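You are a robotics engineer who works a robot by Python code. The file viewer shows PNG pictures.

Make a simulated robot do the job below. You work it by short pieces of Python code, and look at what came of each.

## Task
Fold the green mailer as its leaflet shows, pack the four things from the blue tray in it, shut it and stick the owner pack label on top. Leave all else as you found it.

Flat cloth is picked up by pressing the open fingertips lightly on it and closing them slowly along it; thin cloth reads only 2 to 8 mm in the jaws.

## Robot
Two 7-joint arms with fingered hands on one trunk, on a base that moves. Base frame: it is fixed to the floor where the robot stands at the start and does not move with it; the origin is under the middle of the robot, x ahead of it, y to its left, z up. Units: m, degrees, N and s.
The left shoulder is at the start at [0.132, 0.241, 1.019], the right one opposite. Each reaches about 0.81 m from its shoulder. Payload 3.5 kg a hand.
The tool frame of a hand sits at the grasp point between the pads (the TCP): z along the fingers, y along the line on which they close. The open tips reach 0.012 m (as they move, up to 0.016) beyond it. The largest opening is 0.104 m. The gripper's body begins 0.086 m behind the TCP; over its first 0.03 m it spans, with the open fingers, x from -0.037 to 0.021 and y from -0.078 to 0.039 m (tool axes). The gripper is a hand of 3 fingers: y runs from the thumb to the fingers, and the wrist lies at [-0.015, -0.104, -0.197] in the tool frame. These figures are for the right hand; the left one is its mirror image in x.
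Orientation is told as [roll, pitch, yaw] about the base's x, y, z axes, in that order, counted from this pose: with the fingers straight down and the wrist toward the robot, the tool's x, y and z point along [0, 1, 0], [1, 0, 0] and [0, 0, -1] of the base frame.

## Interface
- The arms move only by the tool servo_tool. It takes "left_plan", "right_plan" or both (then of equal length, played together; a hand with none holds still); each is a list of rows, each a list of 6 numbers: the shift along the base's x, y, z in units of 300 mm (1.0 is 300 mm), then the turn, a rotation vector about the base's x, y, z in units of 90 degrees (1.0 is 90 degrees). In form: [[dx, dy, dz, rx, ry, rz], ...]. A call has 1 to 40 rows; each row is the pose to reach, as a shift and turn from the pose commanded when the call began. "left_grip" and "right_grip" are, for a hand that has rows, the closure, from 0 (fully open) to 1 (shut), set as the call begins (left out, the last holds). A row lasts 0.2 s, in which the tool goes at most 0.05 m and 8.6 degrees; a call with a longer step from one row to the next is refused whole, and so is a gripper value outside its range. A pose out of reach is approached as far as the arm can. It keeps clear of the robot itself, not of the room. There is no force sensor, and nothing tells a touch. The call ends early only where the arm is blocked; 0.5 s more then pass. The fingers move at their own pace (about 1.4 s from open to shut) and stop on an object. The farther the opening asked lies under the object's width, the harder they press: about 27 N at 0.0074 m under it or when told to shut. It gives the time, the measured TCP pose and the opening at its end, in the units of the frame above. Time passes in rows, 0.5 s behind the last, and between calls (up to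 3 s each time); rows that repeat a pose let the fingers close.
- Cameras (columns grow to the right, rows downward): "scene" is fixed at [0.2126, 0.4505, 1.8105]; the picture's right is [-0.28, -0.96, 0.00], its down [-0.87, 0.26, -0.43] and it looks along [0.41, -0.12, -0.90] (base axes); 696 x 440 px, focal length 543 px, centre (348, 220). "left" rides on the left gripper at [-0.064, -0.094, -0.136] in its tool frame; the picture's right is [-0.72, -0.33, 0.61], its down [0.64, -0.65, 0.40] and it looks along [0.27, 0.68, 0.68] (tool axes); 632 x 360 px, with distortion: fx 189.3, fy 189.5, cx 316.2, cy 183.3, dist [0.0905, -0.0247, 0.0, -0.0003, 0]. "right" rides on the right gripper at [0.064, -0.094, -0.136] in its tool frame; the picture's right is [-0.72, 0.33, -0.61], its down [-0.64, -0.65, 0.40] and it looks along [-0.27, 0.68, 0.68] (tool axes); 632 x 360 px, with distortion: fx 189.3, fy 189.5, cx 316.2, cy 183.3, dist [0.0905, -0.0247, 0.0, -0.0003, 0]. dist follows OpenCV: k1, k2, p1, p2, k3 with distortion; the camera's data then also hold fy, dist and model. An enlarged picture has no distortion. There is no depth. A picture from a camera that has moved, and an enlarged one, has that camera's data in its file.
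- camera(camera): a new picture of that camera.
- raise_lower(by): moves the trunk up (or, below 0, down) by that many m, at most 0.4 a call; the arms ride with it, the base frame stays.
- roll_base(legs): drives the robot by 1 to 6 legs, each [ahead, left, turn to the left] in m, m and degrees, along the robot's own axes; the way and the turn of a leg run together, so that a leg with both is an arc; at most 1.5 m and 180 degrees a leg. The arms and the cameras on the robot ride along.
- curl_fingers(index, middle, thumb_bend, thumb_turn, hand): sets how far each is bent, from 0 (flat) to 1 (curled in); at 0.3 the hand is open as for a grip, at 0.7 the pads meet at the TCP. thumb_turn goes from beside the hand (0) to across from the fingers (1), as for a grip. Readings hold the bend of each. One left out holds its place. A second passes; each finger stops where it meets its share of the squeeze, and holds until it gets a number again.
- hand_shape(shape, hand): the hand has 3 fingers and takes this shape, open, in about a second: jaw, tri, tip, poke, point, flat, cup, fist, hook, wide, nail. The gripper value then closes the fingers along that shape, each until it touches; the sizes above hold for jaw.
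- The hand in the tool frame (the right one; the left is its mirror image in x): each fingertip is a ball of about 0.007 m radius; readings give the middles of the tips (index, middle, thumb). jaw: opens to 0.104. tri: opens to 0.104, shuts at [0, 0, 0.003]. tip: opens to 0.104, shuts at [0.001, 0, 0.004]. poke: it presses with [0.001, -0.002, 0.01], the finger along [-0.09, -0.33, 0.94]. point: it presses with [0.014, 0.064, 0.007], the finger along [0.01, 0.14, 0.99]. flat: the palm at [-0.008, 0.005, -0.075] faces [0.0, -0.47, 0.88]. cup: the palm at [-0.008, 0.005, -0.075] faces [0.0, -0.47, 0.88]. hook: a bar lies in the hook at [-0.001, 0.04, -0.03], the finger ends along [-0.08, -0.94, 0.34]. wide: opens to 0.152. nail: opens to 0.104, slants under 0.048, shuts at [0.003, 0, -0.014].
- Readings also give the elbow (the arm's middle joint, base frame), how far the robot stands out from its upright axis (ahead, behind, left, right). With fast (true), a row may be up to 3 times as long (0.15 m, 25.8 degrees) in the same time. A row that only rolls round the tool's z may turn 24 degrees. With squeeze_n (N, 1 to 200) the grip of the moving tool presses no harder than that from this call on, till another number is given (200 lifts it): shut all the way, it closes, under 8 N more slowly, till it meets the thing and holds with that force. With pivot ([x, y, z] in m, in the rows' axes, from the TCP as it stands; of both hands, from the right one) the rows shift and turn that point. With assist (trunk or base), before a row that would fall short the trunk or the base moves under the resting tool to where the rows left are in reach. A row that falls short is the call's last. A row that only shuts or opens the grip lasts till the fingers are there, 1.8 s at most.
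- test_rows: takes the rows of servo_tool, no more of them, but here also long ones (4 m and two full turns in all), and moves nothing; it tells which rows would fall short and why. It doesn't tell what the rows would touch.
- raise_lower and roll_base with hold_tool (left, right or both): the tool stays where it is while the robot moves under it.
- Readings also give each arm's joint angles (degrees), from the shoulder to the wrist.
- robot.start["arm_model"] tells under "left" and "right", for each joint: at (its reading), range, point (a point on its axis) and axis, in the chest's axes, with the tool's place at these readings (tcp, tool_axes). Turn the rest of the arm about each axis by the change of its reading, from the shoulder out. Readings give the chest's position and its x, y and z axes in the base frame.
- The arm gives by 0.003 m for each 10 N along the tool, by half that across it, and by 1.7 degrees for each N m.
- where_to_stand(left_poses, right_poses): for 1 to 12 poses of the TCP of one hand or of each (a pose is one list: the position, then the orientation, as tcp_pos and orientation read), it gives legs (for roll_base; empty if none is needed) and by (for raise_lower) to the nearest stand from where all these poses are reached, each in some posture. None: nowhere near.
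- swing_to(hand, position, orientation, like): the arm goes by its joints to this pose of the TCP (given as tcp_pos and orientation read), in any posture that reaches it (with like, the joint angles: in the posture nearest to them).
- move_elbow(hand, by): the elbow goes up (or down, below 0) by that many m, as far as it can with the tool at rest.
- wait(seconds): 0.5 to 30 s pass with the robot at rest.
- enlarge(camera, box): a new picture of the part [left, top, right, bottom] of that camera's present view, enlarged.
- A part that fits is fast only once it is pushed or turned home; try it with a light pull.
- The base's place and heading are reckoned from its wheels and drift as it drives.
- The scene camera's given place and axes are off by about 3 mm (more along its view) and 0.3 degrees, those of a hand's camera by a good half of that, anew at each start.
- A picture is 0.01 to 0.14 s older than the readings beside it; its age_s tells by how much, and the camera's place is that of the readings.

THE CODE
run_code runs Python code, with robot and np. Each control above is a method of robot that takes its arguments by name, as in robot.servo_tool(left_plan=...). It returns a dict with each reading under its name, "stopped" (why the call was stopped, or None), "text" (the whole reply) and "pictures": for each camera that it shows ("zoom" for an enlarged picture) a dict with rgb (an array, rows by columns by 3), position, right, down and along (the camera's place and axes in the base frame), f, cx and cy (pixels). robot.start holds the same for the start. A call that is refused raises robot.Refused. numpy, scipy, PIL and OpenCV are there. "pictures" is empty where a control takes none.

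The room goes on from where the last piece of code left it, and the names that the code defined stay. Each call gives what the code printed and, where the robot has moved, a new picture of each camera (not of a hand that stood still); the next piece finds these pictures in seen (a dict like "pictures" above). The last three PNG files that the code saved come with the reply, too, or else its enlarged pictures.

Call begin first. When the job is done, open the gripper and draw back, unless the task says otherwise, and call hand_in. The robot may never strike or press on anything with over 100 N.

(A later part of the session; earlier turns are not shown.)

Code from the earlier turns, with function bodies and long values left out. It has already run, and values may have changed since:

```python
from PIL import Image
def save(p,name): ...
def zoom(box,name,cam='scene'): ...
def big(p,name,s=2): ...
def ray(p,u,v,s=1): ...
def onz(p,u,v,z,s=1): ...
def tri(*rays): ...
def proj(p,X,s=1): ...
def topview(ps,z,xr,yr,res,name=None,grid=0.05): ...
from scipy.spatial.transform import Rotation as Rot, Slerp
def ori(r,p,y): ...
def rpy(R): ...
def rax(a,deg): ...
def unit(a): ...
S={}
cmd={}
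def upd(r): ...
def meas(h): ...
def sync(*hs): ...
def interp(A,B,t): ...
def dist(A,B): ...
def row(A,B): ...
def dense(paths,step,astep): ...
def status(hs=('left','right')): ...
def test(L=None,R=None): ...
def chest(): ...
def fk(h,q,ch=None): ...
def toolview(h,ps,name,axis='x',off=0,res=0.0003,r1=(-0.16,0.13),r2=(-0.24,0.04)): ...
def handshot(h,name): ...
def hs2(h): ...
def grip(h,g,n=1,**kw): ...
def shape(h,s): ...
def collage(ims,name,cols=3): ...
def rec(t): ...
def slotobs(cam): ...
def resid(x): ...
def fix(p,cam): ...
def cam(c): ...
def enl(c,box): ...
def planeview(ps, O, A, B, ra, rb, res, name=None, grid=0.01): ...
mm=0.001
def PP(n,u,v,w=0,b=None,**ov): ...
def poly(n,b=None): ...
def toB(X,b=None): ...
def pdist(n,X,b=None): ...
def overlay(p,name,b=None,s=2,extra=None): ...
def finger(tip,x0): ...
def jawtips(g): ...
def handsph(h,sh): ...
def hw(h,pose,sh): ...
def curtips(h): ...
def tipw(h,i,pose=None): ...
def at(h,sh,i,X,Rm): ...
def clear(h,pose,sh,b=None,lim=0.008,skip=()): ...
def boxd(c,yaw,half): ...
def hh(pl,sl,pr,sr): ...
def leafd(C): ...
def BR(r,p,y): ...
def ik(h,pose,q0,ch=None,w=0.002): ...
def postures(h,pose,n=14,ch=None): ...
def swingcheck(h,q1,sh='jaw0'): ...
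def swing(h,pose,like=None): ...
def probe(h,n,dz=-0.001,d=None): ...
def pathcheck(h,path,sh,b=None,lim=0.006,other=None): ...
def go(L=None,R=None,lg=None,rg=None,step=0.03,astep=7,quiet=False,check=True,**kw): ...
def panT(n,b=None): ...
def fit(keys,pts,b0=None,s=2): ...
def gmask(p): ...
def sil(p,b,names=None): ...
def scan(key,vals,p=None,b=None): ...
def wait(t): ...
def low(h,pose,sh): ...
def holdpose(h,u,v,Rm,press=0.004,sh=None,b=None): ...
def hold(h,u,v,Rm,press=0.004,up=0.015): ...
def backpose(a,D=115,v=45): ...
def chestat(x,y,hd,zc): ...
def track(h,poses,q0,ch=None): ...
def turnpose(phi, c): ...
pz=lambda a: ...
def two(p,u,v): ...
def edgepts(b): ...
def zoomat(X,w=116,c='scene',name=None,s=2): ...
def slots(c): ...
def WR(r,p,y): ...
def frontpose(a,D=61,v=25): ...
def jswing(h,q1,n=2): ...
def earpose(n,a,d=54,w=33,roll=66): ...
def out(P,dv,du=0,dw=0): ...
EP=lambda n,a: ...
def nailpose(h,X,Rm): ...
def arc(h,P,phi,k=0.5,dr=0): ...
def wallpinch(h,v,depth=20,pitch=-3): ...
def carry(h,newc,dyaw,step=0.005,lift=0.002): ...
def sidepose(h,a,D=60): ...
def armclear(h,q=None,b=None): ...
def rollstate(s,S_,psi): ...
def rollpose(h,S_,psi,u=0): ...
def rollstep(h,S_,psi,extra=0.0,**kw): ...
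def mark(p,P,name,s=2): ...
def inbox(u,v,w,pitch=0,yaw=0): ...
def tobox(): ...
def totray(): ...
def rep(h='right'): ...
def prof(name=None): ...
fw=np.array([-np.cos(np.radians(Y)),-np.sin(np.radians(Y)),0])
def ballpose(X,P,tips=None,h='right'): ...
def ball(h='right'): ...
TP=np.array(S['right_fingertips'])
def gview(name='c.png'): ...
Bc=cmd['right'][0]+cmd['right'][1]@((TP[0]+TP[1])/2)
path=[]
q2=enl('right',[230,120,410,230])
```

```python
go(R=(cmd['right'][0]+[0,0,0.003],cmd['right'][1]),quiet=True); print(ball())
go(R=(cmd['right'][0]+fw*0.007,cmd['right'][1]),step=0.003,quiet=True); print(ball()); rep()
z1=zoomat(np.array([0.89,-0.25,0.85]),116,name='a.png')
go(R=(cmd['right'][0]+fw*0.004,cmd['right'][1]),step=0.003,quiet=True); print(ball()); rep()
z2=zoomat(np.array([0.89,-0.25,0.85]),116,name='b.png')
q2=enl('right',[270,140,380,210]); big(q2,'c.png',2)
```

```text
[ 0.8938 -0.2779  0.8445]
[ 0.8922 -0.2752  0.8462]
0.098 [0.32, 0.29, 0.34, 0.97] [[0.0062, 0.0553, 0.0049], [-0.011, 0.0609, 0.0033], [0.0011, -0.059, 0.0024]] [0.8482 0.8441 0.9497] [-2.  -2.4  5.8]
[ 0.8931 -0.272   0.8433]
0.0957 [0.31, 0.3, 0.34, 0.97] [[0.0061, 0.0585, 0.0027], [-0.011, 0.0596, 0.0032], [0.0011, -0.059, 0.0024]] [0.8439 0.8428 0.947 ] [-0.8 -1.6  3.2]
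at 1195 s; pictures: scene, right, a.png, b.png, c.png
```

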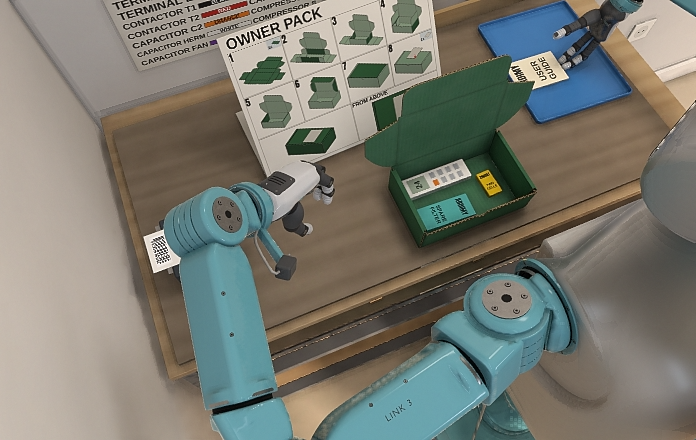

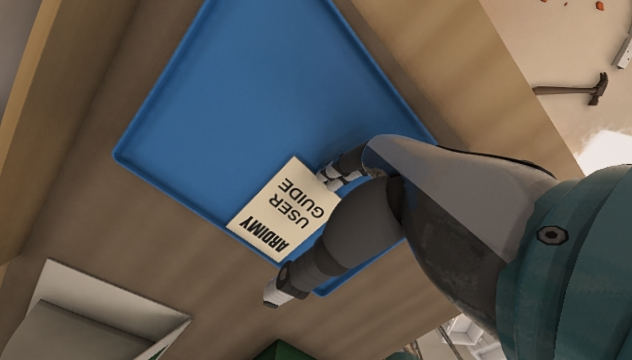

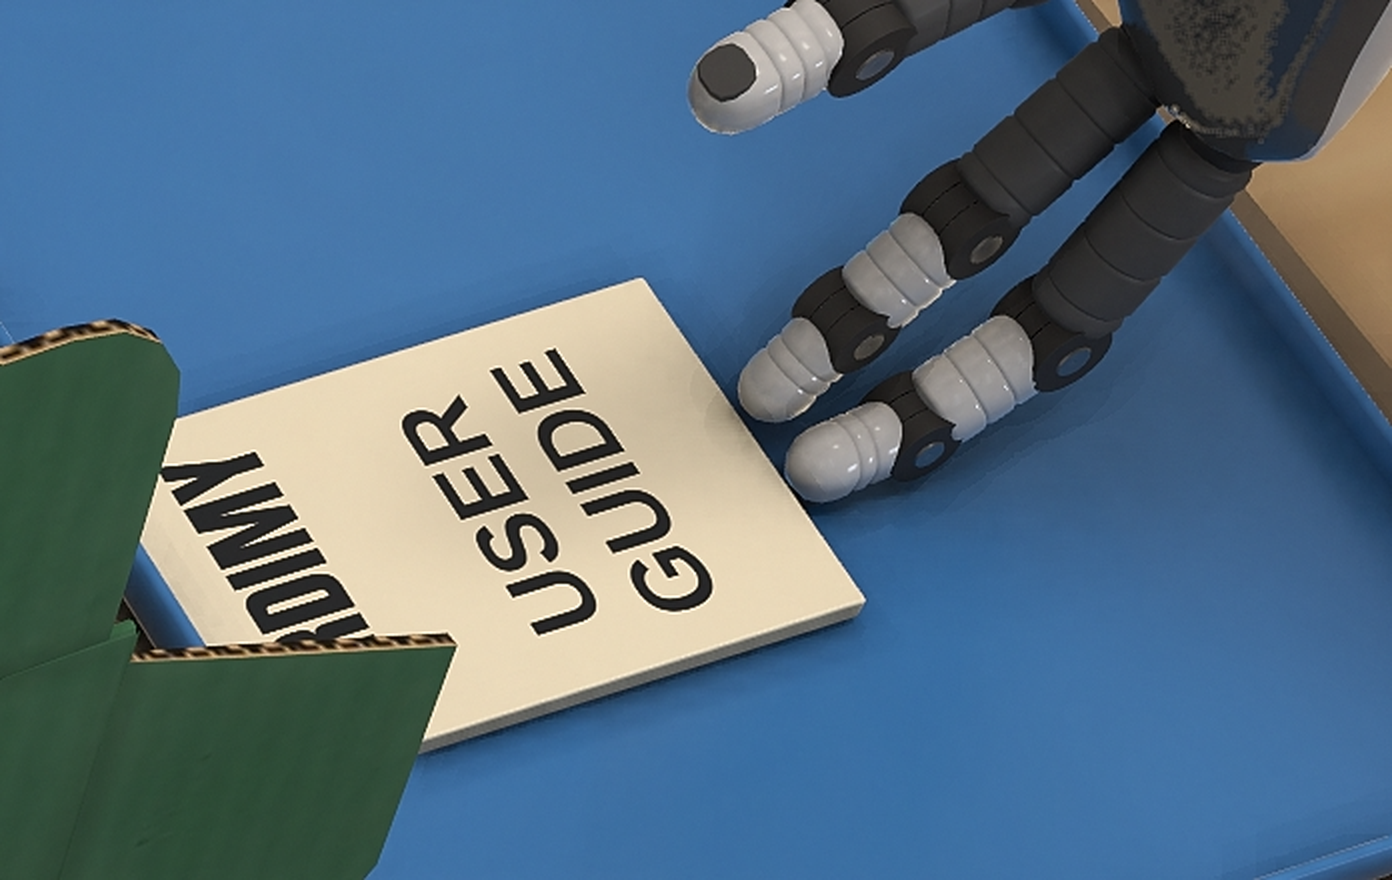

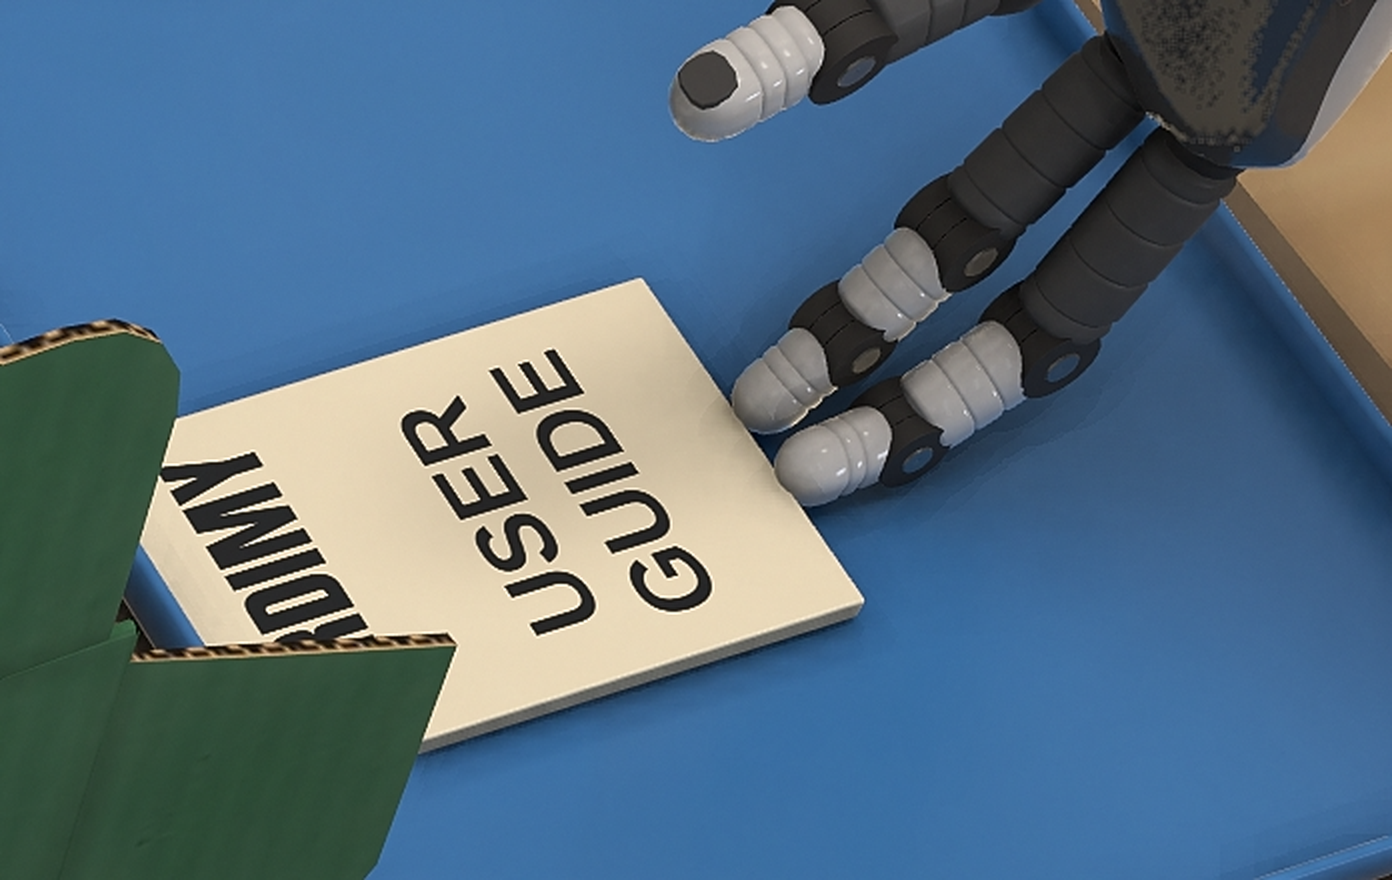

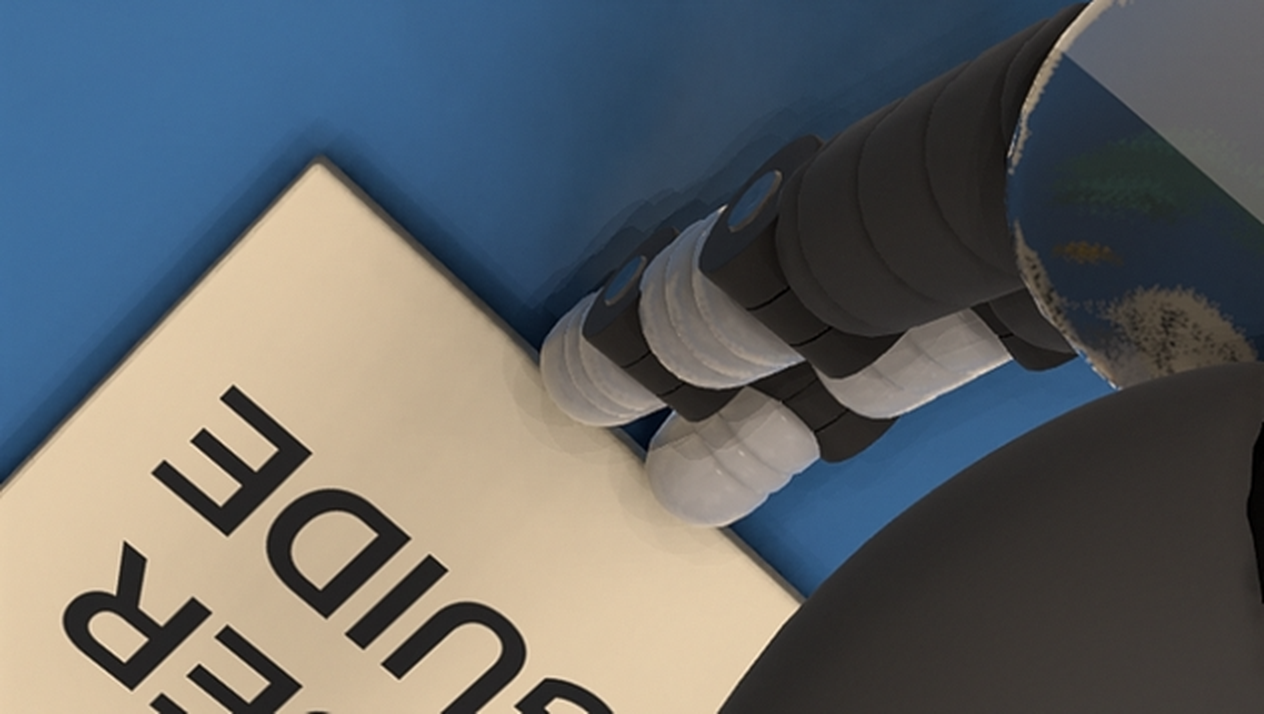

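```python
B1=cmd['right'][0]+cmd['right'][1]@((TP[0]+TP[1])/2); print(B1)
go(R=ballpose(B1+fw*0.002,62,TP),quiet=True); print(ball()); rep()
z1=zoomat(np.array([0.89,-0.25,0.85]),116,name='a.png')
path=[ballpose(B1+fw*df*mm+[0,0,dz*mm],P,TP) for P,df,dz in [(69,2.5,0),(76,3,1.5),(79,3,5),(79,3,9)]]
go(R=path,astep=8.3,step=0.04,check=False); print(ball()); rep()
z2=zoomat(np.array([0.89,-0.25,0.85]),116,name='b.png')
q2=enl('right',[270,140,380,210]); big(q2,'c.png',2)
```

```text
[ 0.8941 -0.2689  0.8397]
[ 0.8922 -0.2711  0.8442]
0.098 [0.32, 0.3, 0.34, 0.97] [[0.0054, 0.0561, 0.0041], [-0.0117, 0.0599, 0.0032], [0.0, -0.0587, 0.0019]] [0.8456 0.8427 0.947 ] [-0.9 -3.4  3.3]
right tcp [ 0.8931 -0.2582  0.9082] rpy [-1.2, 78.4, -87.3] err [-2.5 -0.1  1.1] 0.7 w 0.098 q [78.2, 42.3, -70.6, 40.8, 117.8, -85.0, 83.8] elb [0.6153, -0.4147, 1.0946]
[ 0.8905 -0.2669  0.8521]
0.098 [0.33, 0.3, 0.34, 0.97] [[0.0059, 0.0535, 0.0027], [-0.0117, 0.0599, 0.0032], [0.0013, -0.0598, 0.0021]] [0.8552 0.8489 0.9664] [-2.5 -0.1  1.1]
at 1199 s; pictures: scene, right, a.png, b.png, c.png
```

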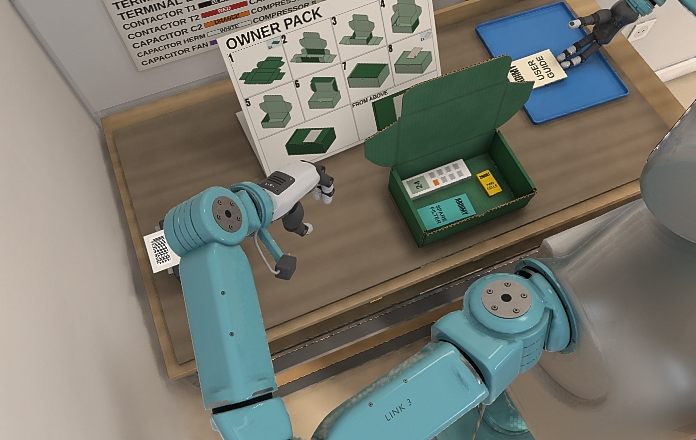

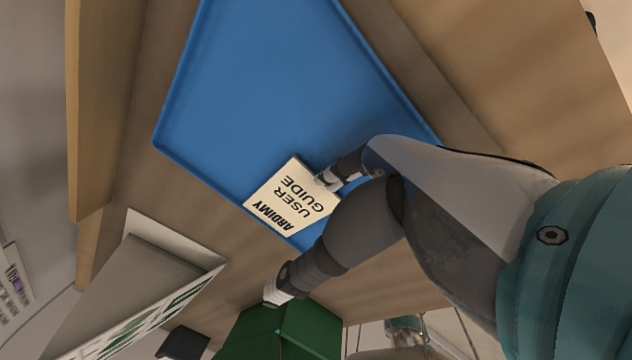

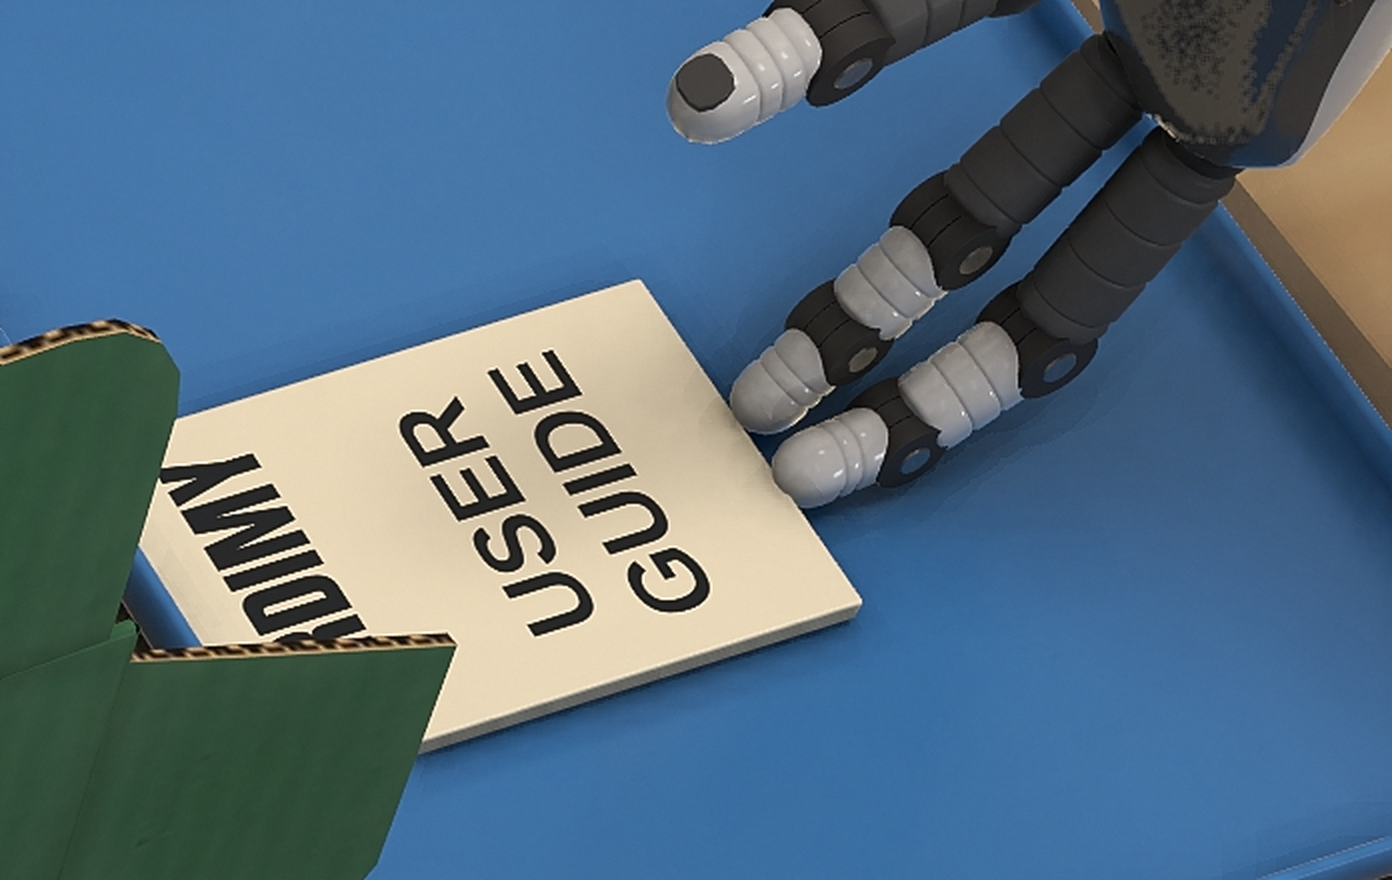

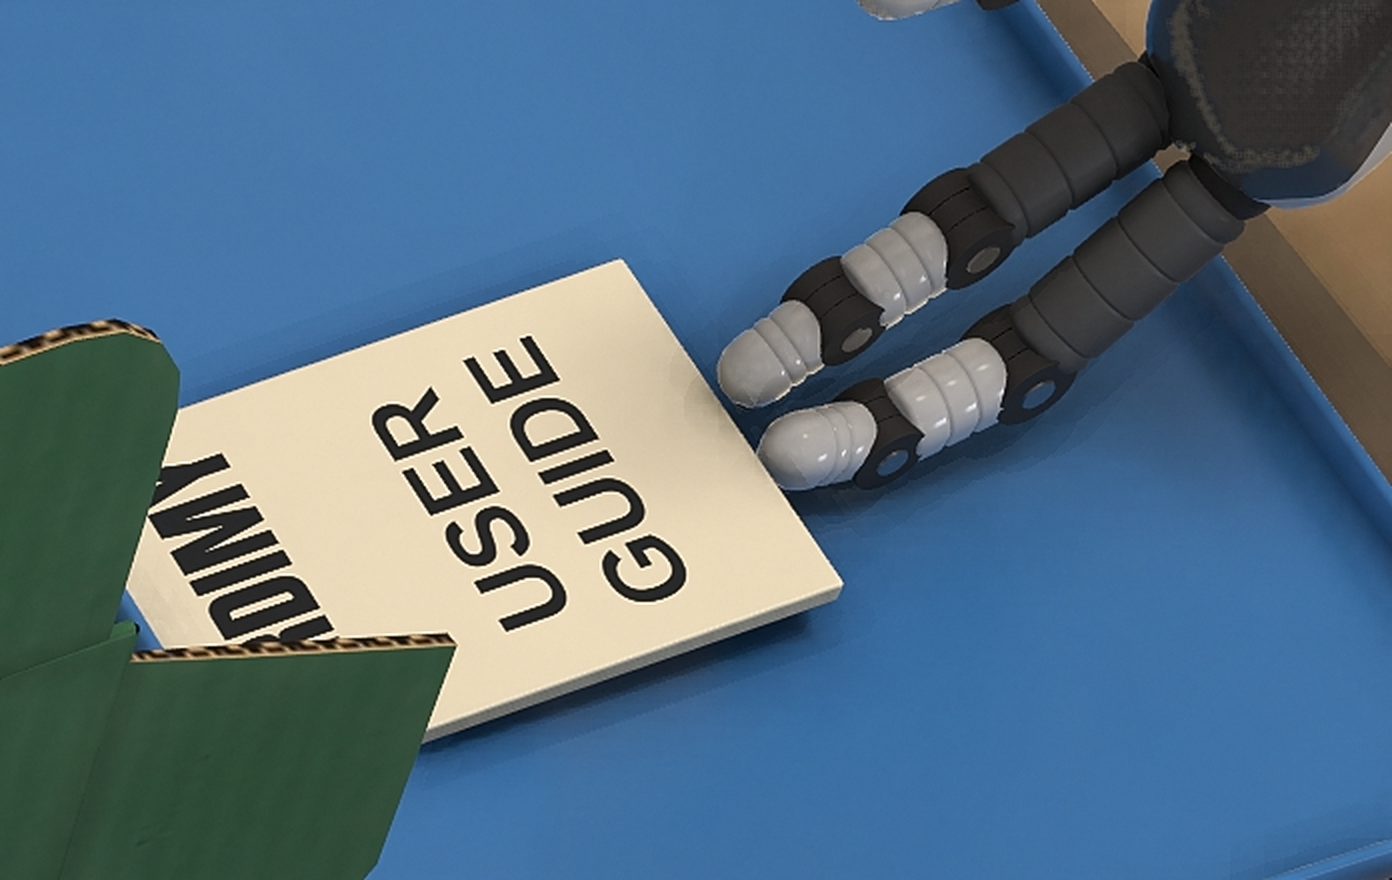

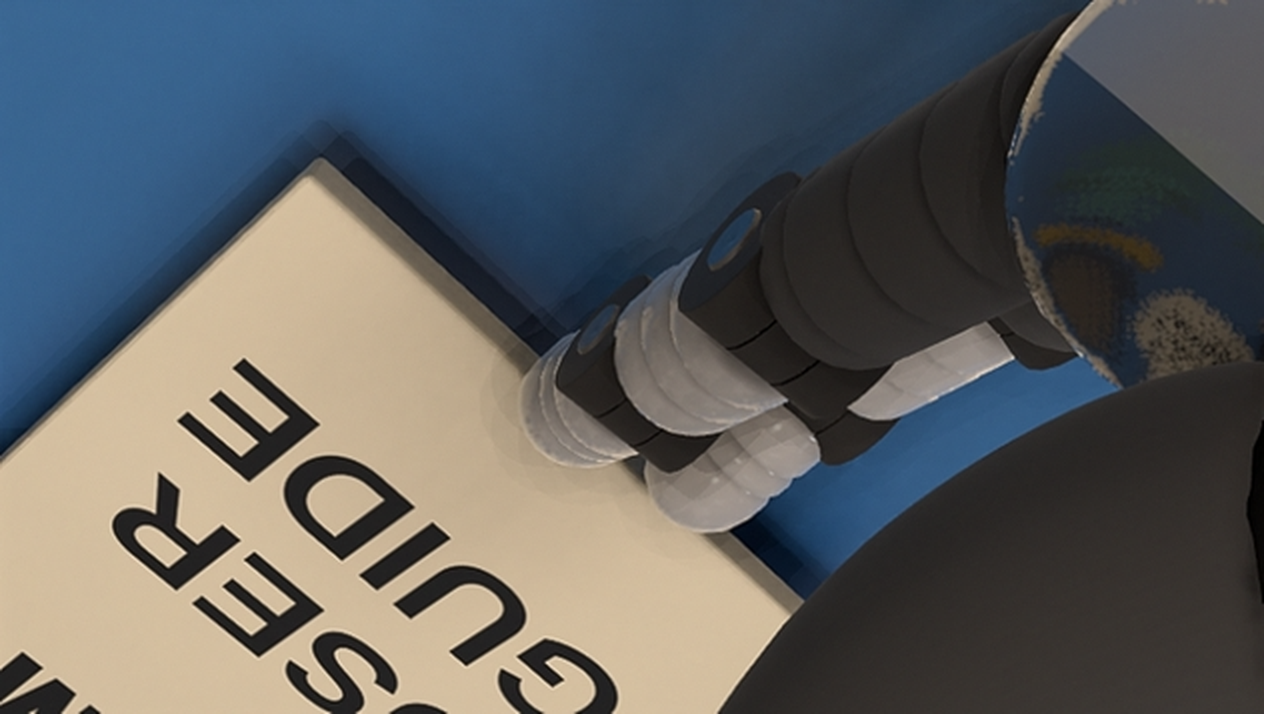

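```python
z0=zoomat(np.array([0.86,-0.23,0.85]),130,name='a.png')
A=np.array([0.8445,-0.138,0.8362]); c0=cmd['right']; tm=np.array([-0.0117,0.0599,0.0032]); M0=c0[0]+c0[1]@tm
print(M0,tipw('right',1))
def sw(dz,df,yaw,extra):
    M=M0+np.array([0,0,dz*mm]); r=M-A; r[2]=0; r=r*(1-df*mm/np.linalg.norm(r))
    Rz=Rot.from_euler('z',-yaw,degrees=True).as_matrix(); M=np.r_[(A+Rz@r)[:2],M[2]]
    Rm=Rot.from_euler('z',-yaw-extra,degrees=True).as_matrix()@c0[1]; return (M-Rm@tm,Rm)
path=[sw(5,0.8,0,2),sw(11,1.8,0,4),sw(17,3,0,6)]+[sw(17,3+7*t,49*t,6) for t in np.linspace(0,1,9)[1:]]
print(test(R=path))
go(R=path,astep=8.3,step=0.04,check=False); print(tipw('right',1)); rep()
z2=zoomat(np.array([0.83,-0.22,0.85]),130,name='b.png'); p=cam('right'); big(p,'c.png',2)
```

```text
[ 0.8845 -0.2672  0.8477] [ 0.8818 -0.2679  0.8489]
every row is in reach
right fingertips at the last pose, as now bent (base frame): [[0.789, -0.257, 0.872], [0.778, -0.244, 0.867], [0.802, -0.241, 0.983]]
right tcp [ 0.7908 -0.2474  0.926 ] rpy [0.2, 78.7, -141.0] err [-1.5  1.   1.9] 0.3 w 0.098 q [12.3, 22.8, 12.9, 127.8, 47.4, -94.1, 160.3] elb [0.4252, -0.373, 0.8951]
[ 0.7777 -0.2434  0.8685]
0.098 [0.33, 0.3, 0.34, 0.97] [[0.0059, 0.0535, 0.0027], [-0.0114, 0.0579, 0.0037], [0.0013, -0.0598, 0.0021]] [0.873  0.8685 0.9842] [-1.5  1.   1.9]
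at 1208 s; pictures: scene, right, a.png, b.png, c.png
```

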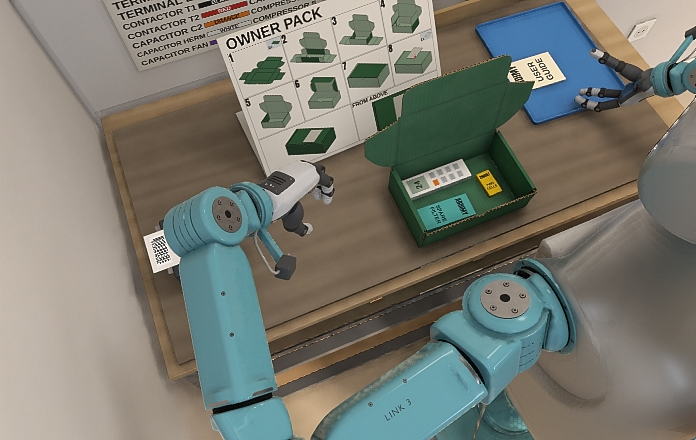

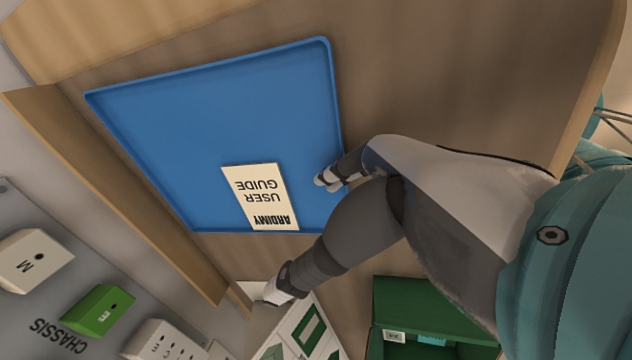

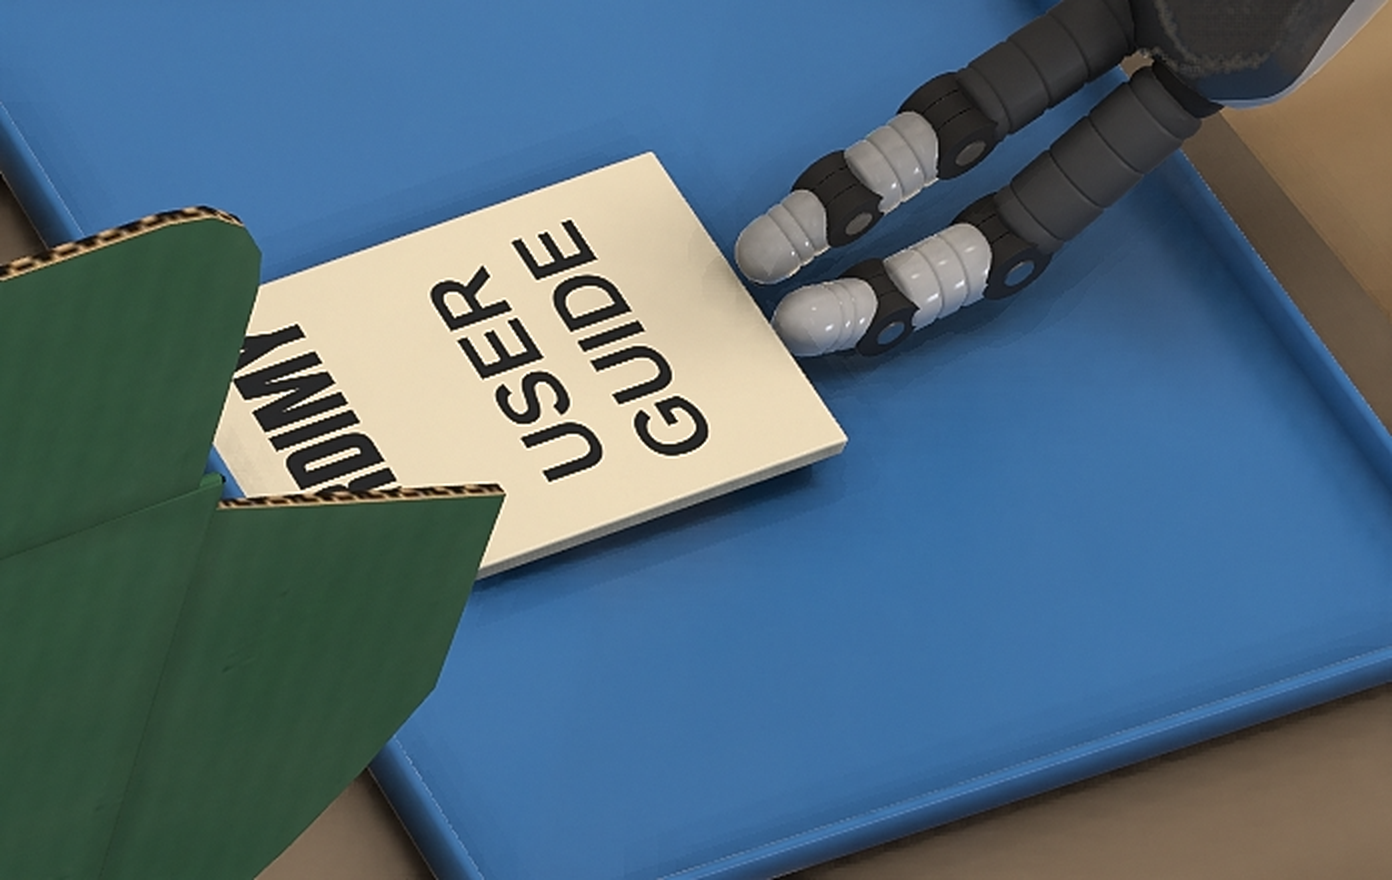

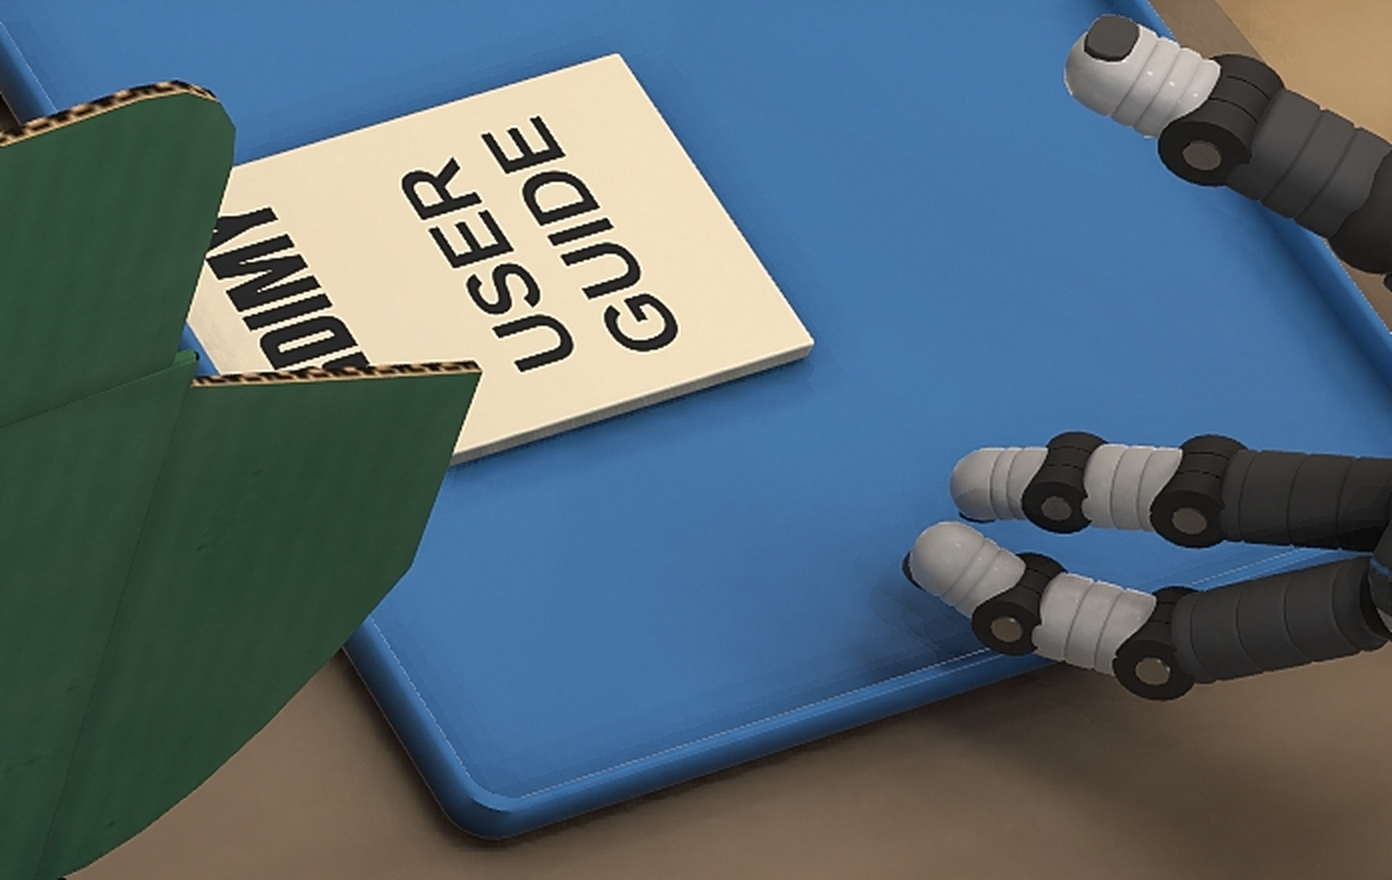

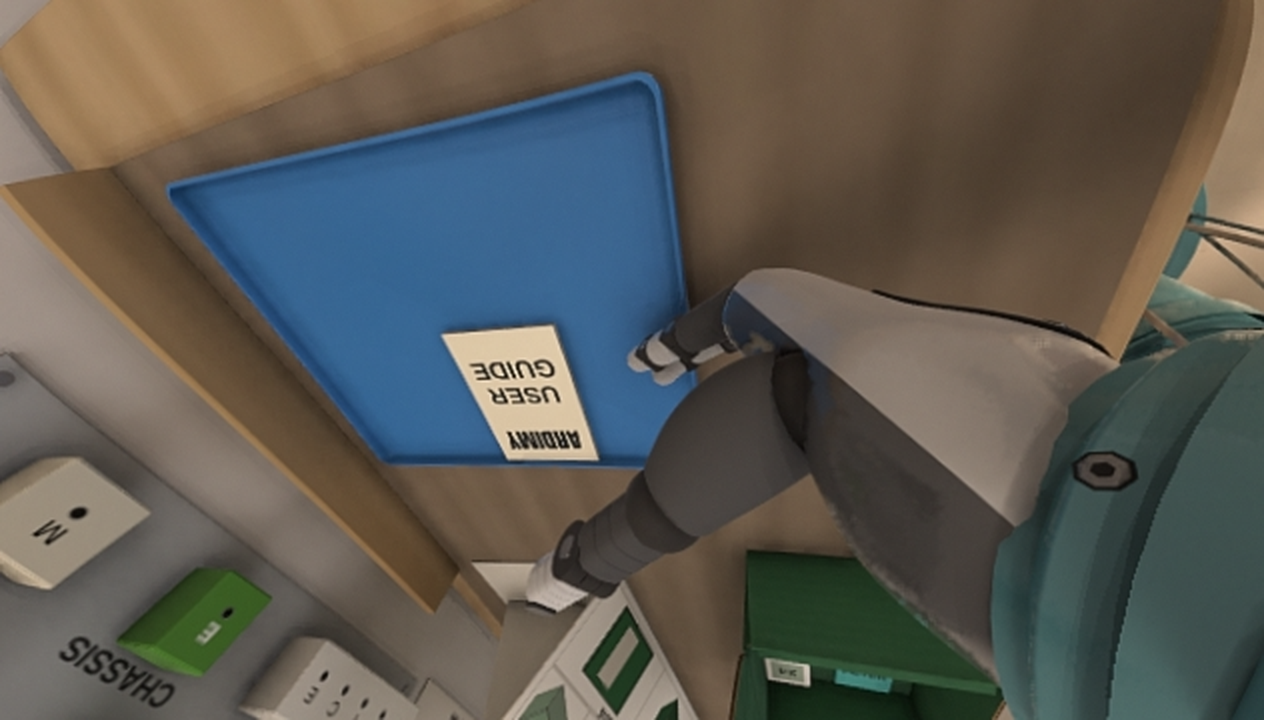

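```python
zn=zoomat(np.array([0.86,-0.23,0.85]),130)
a=np.asarray(z0['rgb']).astype(float); b=np.asarray(zn['rgb']).astype(float)
im=np.stack([a[...,2],b[...,2],b[...,2]],-1).astype(np.uint8); Image.fromarray(im).resize((1392,880)).save('a.png')
print([onz(z2,u,v,0.8415,2) for u,v in [(618,54),(814,341)]])
zt=enl('scene',[470,0,650,130]); big(zt,'b.png',2)
```

```text
[array([ 0.937 , -0.2557,  0.8415]), array([ 0.853 , -0.2609,  0.8415])]
at 1212 s; pictures: a.png, b.png
```

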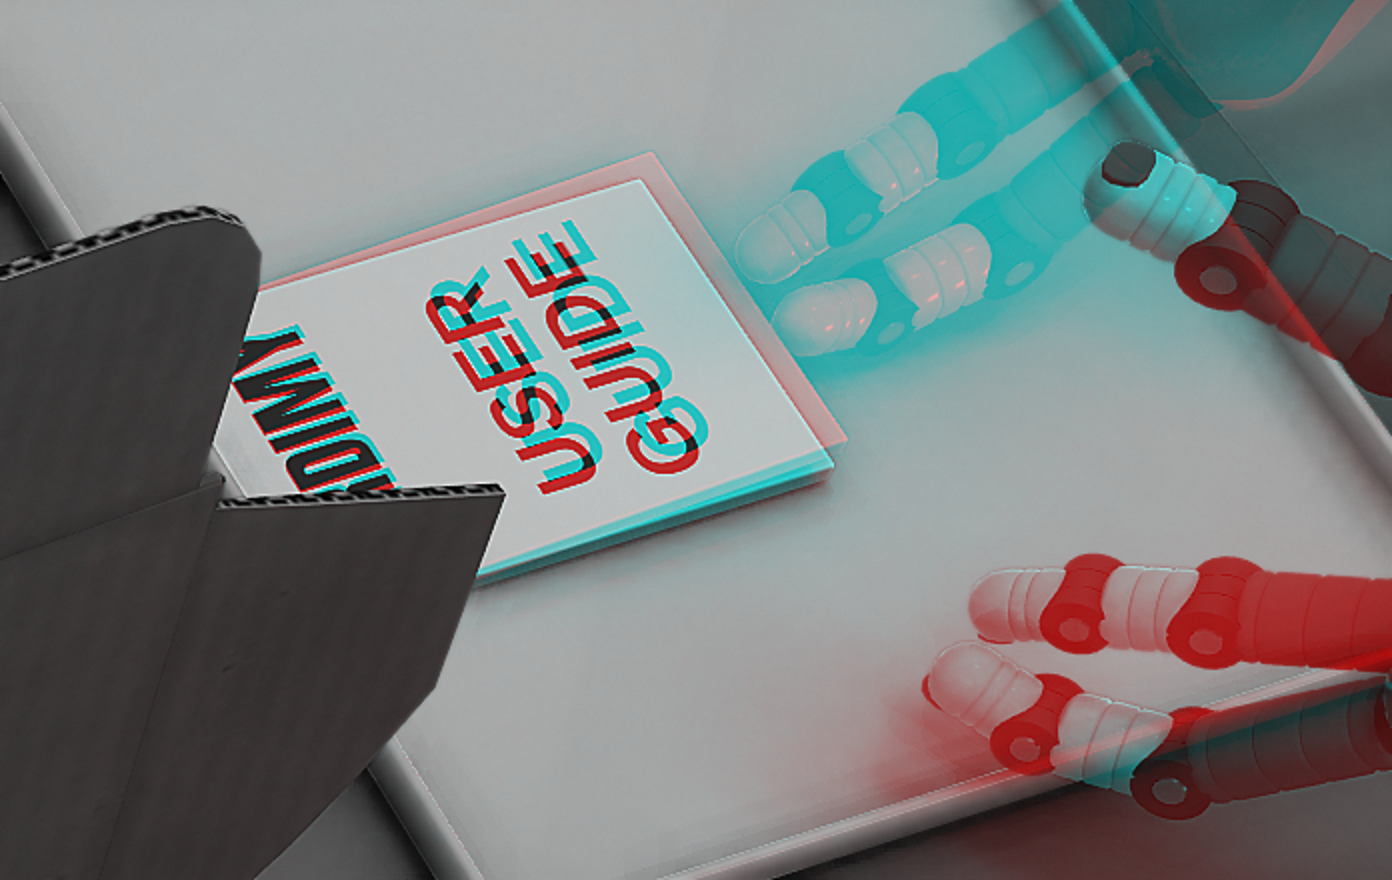

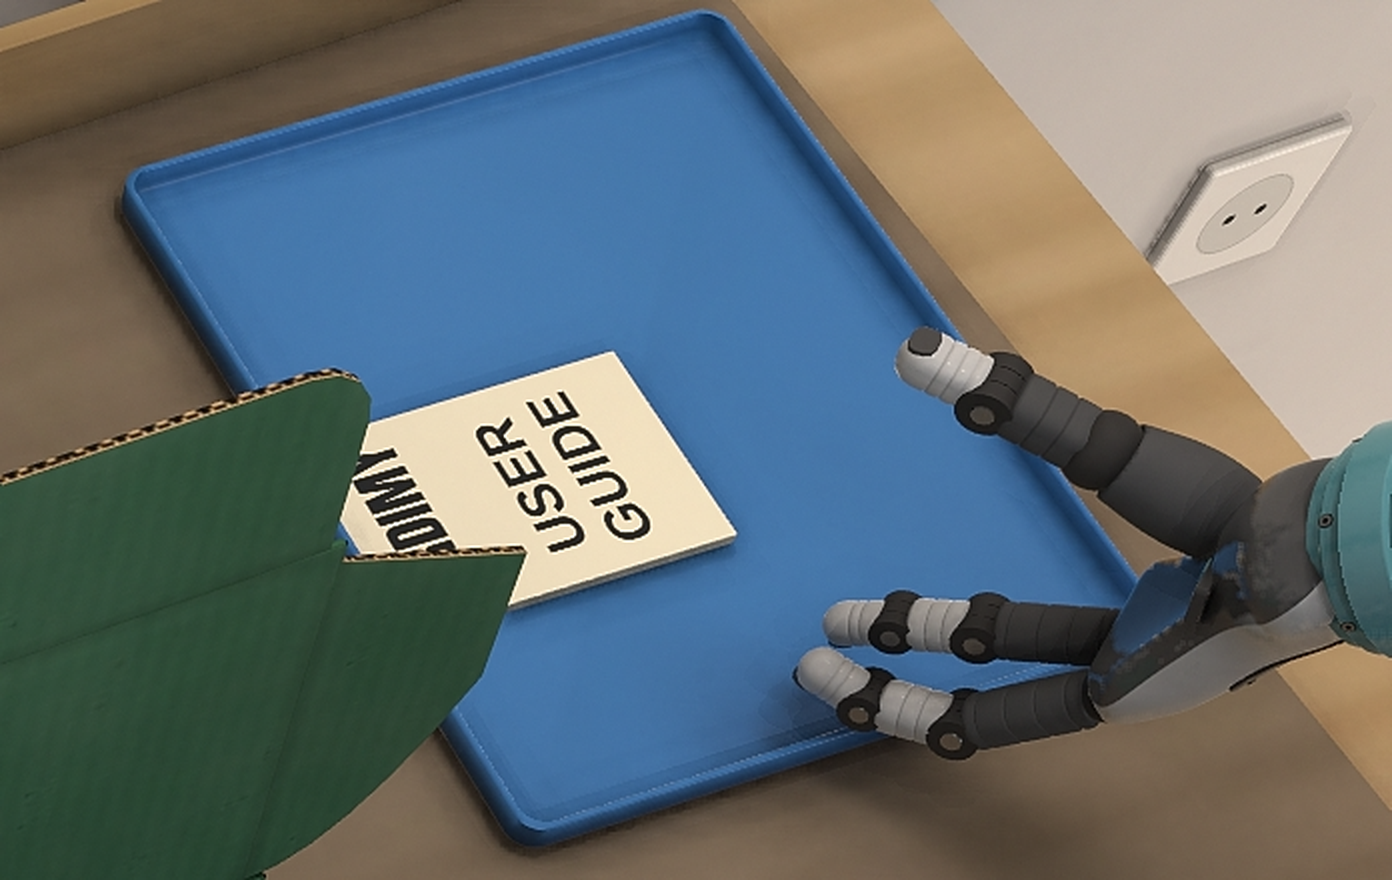

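```python
go(R=(cmd['right'][0]+[0,0,0.04],cmd['right'][1]),quiet=True)
grip('right',0.05,n=2); grip('right',0.0,n=2)
B2=np.array([0.8935,-0.2655,0.8412])
go(R=ballpose(B2-fw*0.012+[0,0,0.12],62,TP))
upd(robot.raise_lower(by=-0.08)); sync(); status()
poses=[ballpose(B2-fw*0.012+[0,0,0.01],62,TP),ballpose(B2,62,TP),ballpose(B2,79,TP),ballpose(B2+fw*0.015,98,TP)]
print(test(R=poses))
for o in track('right',poses,S['right_joint angles']): print(o)
print(clear('right',poses[-1],'jaw0',lim=0.02))
```

```text
right tcp [ 0.8933 -0.2547  1.0151] rpy [-0.7, 61.8, -86.6] err [-1.6 -1.7  0.3] 0.5 w 0.0967 q [78.4, 38.0, -35.6, 59.0, 78.1, -109.2, 106.3] elb [0.6263, -0.4039, 1.1049]
left tcp [0.5589 0.3915 1.031 ] rpy [-9.9, -10.2, -43.6] err [0. 0. 0.] 0.0 w 0.0353 q [83.2, 116.4, -54.5, 117.6, 145.5, -72.4, -43.9] elb [0.223, 0.4954, 1.1418]
right tcp [ 0.8928 -0.2526  0.9382] rpy [-0.8, 61.7, -86.7] err [0. 0. 0.] 0.0 w 0.0967 q [75.0, 38.5, -23.7, 71.0, 74.7, -115.5, 111.6] elb [0.6411, -0.4104, 0.9931]
every row is in reach
right fingertips at the last pose, as now bent (base frame): [[0.901, -0.251, 0.84], [0.884, -0.251, 0.839], [0.896, -0.27, 0.957]]
(array([  76.,   45.,  -37.,   71.,   84., -104.,  111.]), 0.0, 11)
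(array([ 83.,  50., -55.,  73.,  95., -94., 113.]), 0.0, 21)
(array([ 81.,  52., -57.,  62., 113., -90.,  99.]), 0.0, 25)
(array([ 72.,  47., -46.,  48., 123., -94.,  88.]), 0.0, 21)
{('table', 'idxT'): 0, ('table', 'idx'): -4, ('table', 'midT'): 0, ('table', 'palm'): 19, ('table', 'mid'): -2, ('tray', 'idxT'): -8, ('tray', 'idx'): -10, ('tray', 'midT'): -8, ('tray', 'palm'): -12, ('tray', 'mid'): -10}
at 1226 s; pictures: scene, right, left
```

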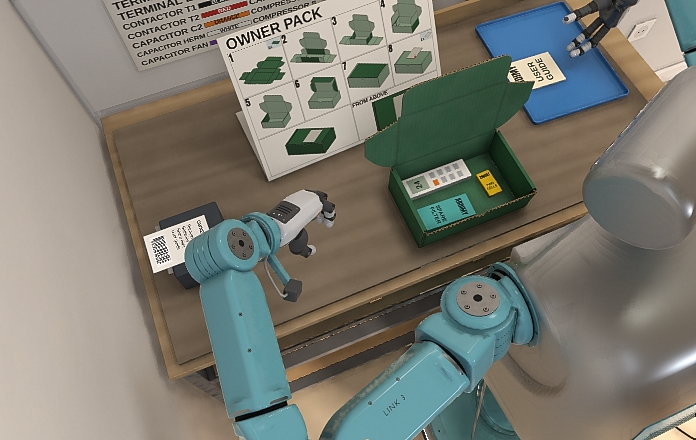

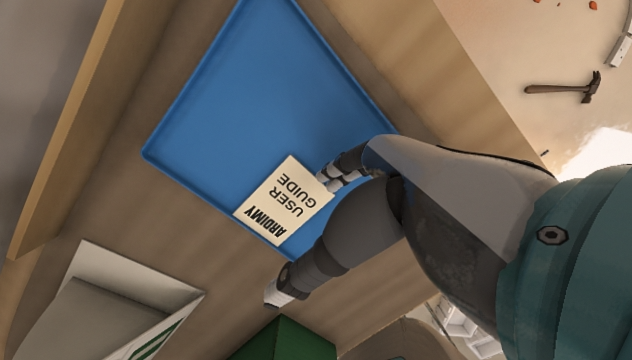

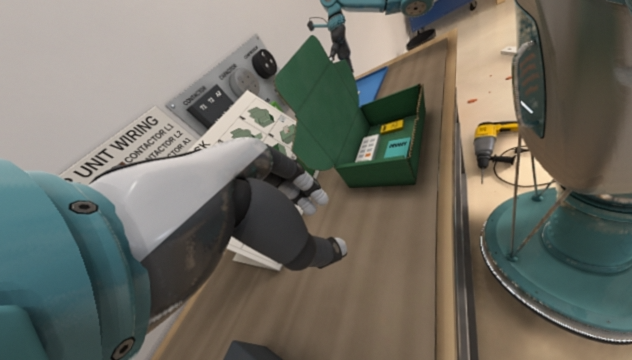

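```python
upd(robot.move_elbow(hand='right',by=0.05)); status(['right'])
CUR={}
def curl(h='right',**k): return upd(robot.curl_fingers(hand=h,**k))
for b in (0.2,0.3,0.4,0.5,0.6,0.7,0.75,0.8,0.9):
    curl(index=b,middle=b); CUR[b]=np.array(S['right_fingertips']); print(b,S['right_bend'],(CUR[b]*1000).round(1).tolist())
grip('right',0.0,n=6); rep()
```

```text
right tcp [ 0.8937 -0.2526  0.9372] rpy [-0.9, 61.8, -86.8] err [ 0.9  0.  -1. ] 0.1 w 0.0967 q [86.1, 49.0, -51.2, 71.0, 94.2, -101.3, 113.0] elb [0.6288, -0.4448, 1.0413]
0.2 [0.2, 0.2, 0.34, 0.98] [[8.1, 72.5, -3.7], [-11.5, 76.6, -0.4], [-0.4, -59.8, 1.3]]
0.3 [0.3, 0.3, 0.34, 0.97] [[5.8, 59.6, 3.4], [-10.4, 58.0, 3.9], [-0.4, -59.8, 1.3]]
0.4 [0.3, 0.4, 0.34, 0.97] [[5.8, 59.6, 3.4], [-11.3, 45.5, 4.1], [-0.4, -59.8, 1.3]]
0.5 [0.47, 0.5, 0.34, 0.97] [[6.7, 37.3, 5.1], [-11.9, 33.6, 3.1], [-0.4, -59.8, 1.3]]
0.6 [0.6, 0.6, 0.34, 0.98] [[5.7, 19.9, 3.7], [-11.4, 19.8, 4.2], [-0.4, -59.8, 1.3]]
0.7 [0.69, 0.7, 0.34, 0.98] [[6.6, 6.6, 4.4], [-10.1, 6.9, 3.9], [-0.4, -59.8, 1.3]]
0.75 [0.75, 0.75, 0.34, 0.98] [[4.5, -3.8, -3.8], [-10.0, -2.8, -5.0], [-0.4, -59.8, 1.3]]
0.8 [0.8, 0.8, 0.34, 0.98] [[5.4, -12.1, -14.1], [-9.6, -10.1, -17.2], [-0.4, -59.8, 1.3]]
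0.9 [0.88, 0.9, 0.33, 0.99] [[4.5, -17.2, -33.6], [-10.4, -14.4, -39.0], [-0.4, -59.8, 1.3]]
0.0957 [0.31, 0.3, 0.34, 0.97] [[0.0057, 0.0575, 0.0017], [-0.0112, 0.0591, 0.0039], [-0.0004, -0.0598, 0.0013]] [0.8856 0.8833 0.9892] [ 1.   0.  -1.1]
at 1240 s; pictures: scene
```

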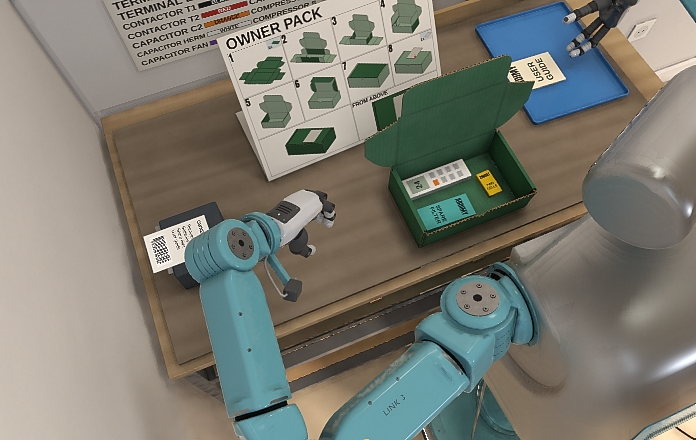

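```python
go(R=ballpose(B2-fw*0.008+[0,0,0.008],66,TP),step=0.012); print(ball())
go(R=ballpose(B2-fw*0.008+[0,0,0.004],66,TP),quiet=True); print(ball())
probe('right',6)
```

```text
right tcp [ 0.8959 -0.2536  0.9022] rpy [0.1, 65.9, -86.3] err [ 1.  -0.8 -2.2] 0.1 w 0.0957 q [80.1, 49.6, -49.4, 69.6, 95.7, -96.1, 109.1] elb [0.624, -0.449, 1.018]
[ 0.8945 -0.275   0.8478]
[ 0.8947 -0.2745  0.8445]
[ 0.8949 -0.2528  0.8994] [ 1.3 -0.2 -0.8] [-0.2 -0.1 -0.2] tipz [0.8455 0.8431 0.9526] [[0.0057, 0.0575, 0.0017], [-0.0112, 0.0591, 0.0039], [-0.0004, -0.0598, 0.0013]]
[ 0.8949 -0.2528  0.8984] [-0.5 -2.1  0.6] [-0.3 -0.1 -0.2] tipz [0.846  0.8446 0.953 ] [[0.0058, 0.0567, 0.0032], [-0.011, 0.058, 0.0038], [-0.0004, -0.0598, 0.0013]]
[ 0.8949 -0.2528  0.8974] [ 1.1 -0.1  0.8] [-0.4 -0.1 -0.2] tipz [0.8453 0.8438 0.9521] [[0.0058, 0.0567, 0.0032], [-0.011, 0.058, 0.0038], [-0.0004, -0.0598, 0.0013]]
[ 0.8949 -0.2528  0.8964] [ 1.4 -0.2  1.7] [-0.4 -0.2 -0.1] tipz [0.8478 0.8437 0.952 ] [[0.0063, 0.0533, 0.0043], [-0.011, 0.058, 0.0038], [-0.0004, -0.0598, 0.0013]]
[ 0.8949 -0.2528  0.8954] [ 1.2 -0.1  2.6] [-0.4 -0.2 -0.2] tipz [0.8477 0.8436 0.9519] [[0.0063, 0.0533, 0.0043], [-0.011, 0.058, 0.0038], [-0.0004, -0.0598, 0.0013]]
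[ 0.8949 -0.2528  0.8944] [ 1.1 -0.2  3.4] [-0.5 -0.2 -0.2] tipz [0.8475 0.8434 0.9517] [[0.0063, 0.0533, 0.0043], [-0.011, 0.058, 0.0038], [-0.0004, -0.0598, 0.0013]]
at 1249 s; pictures: scene, right
```

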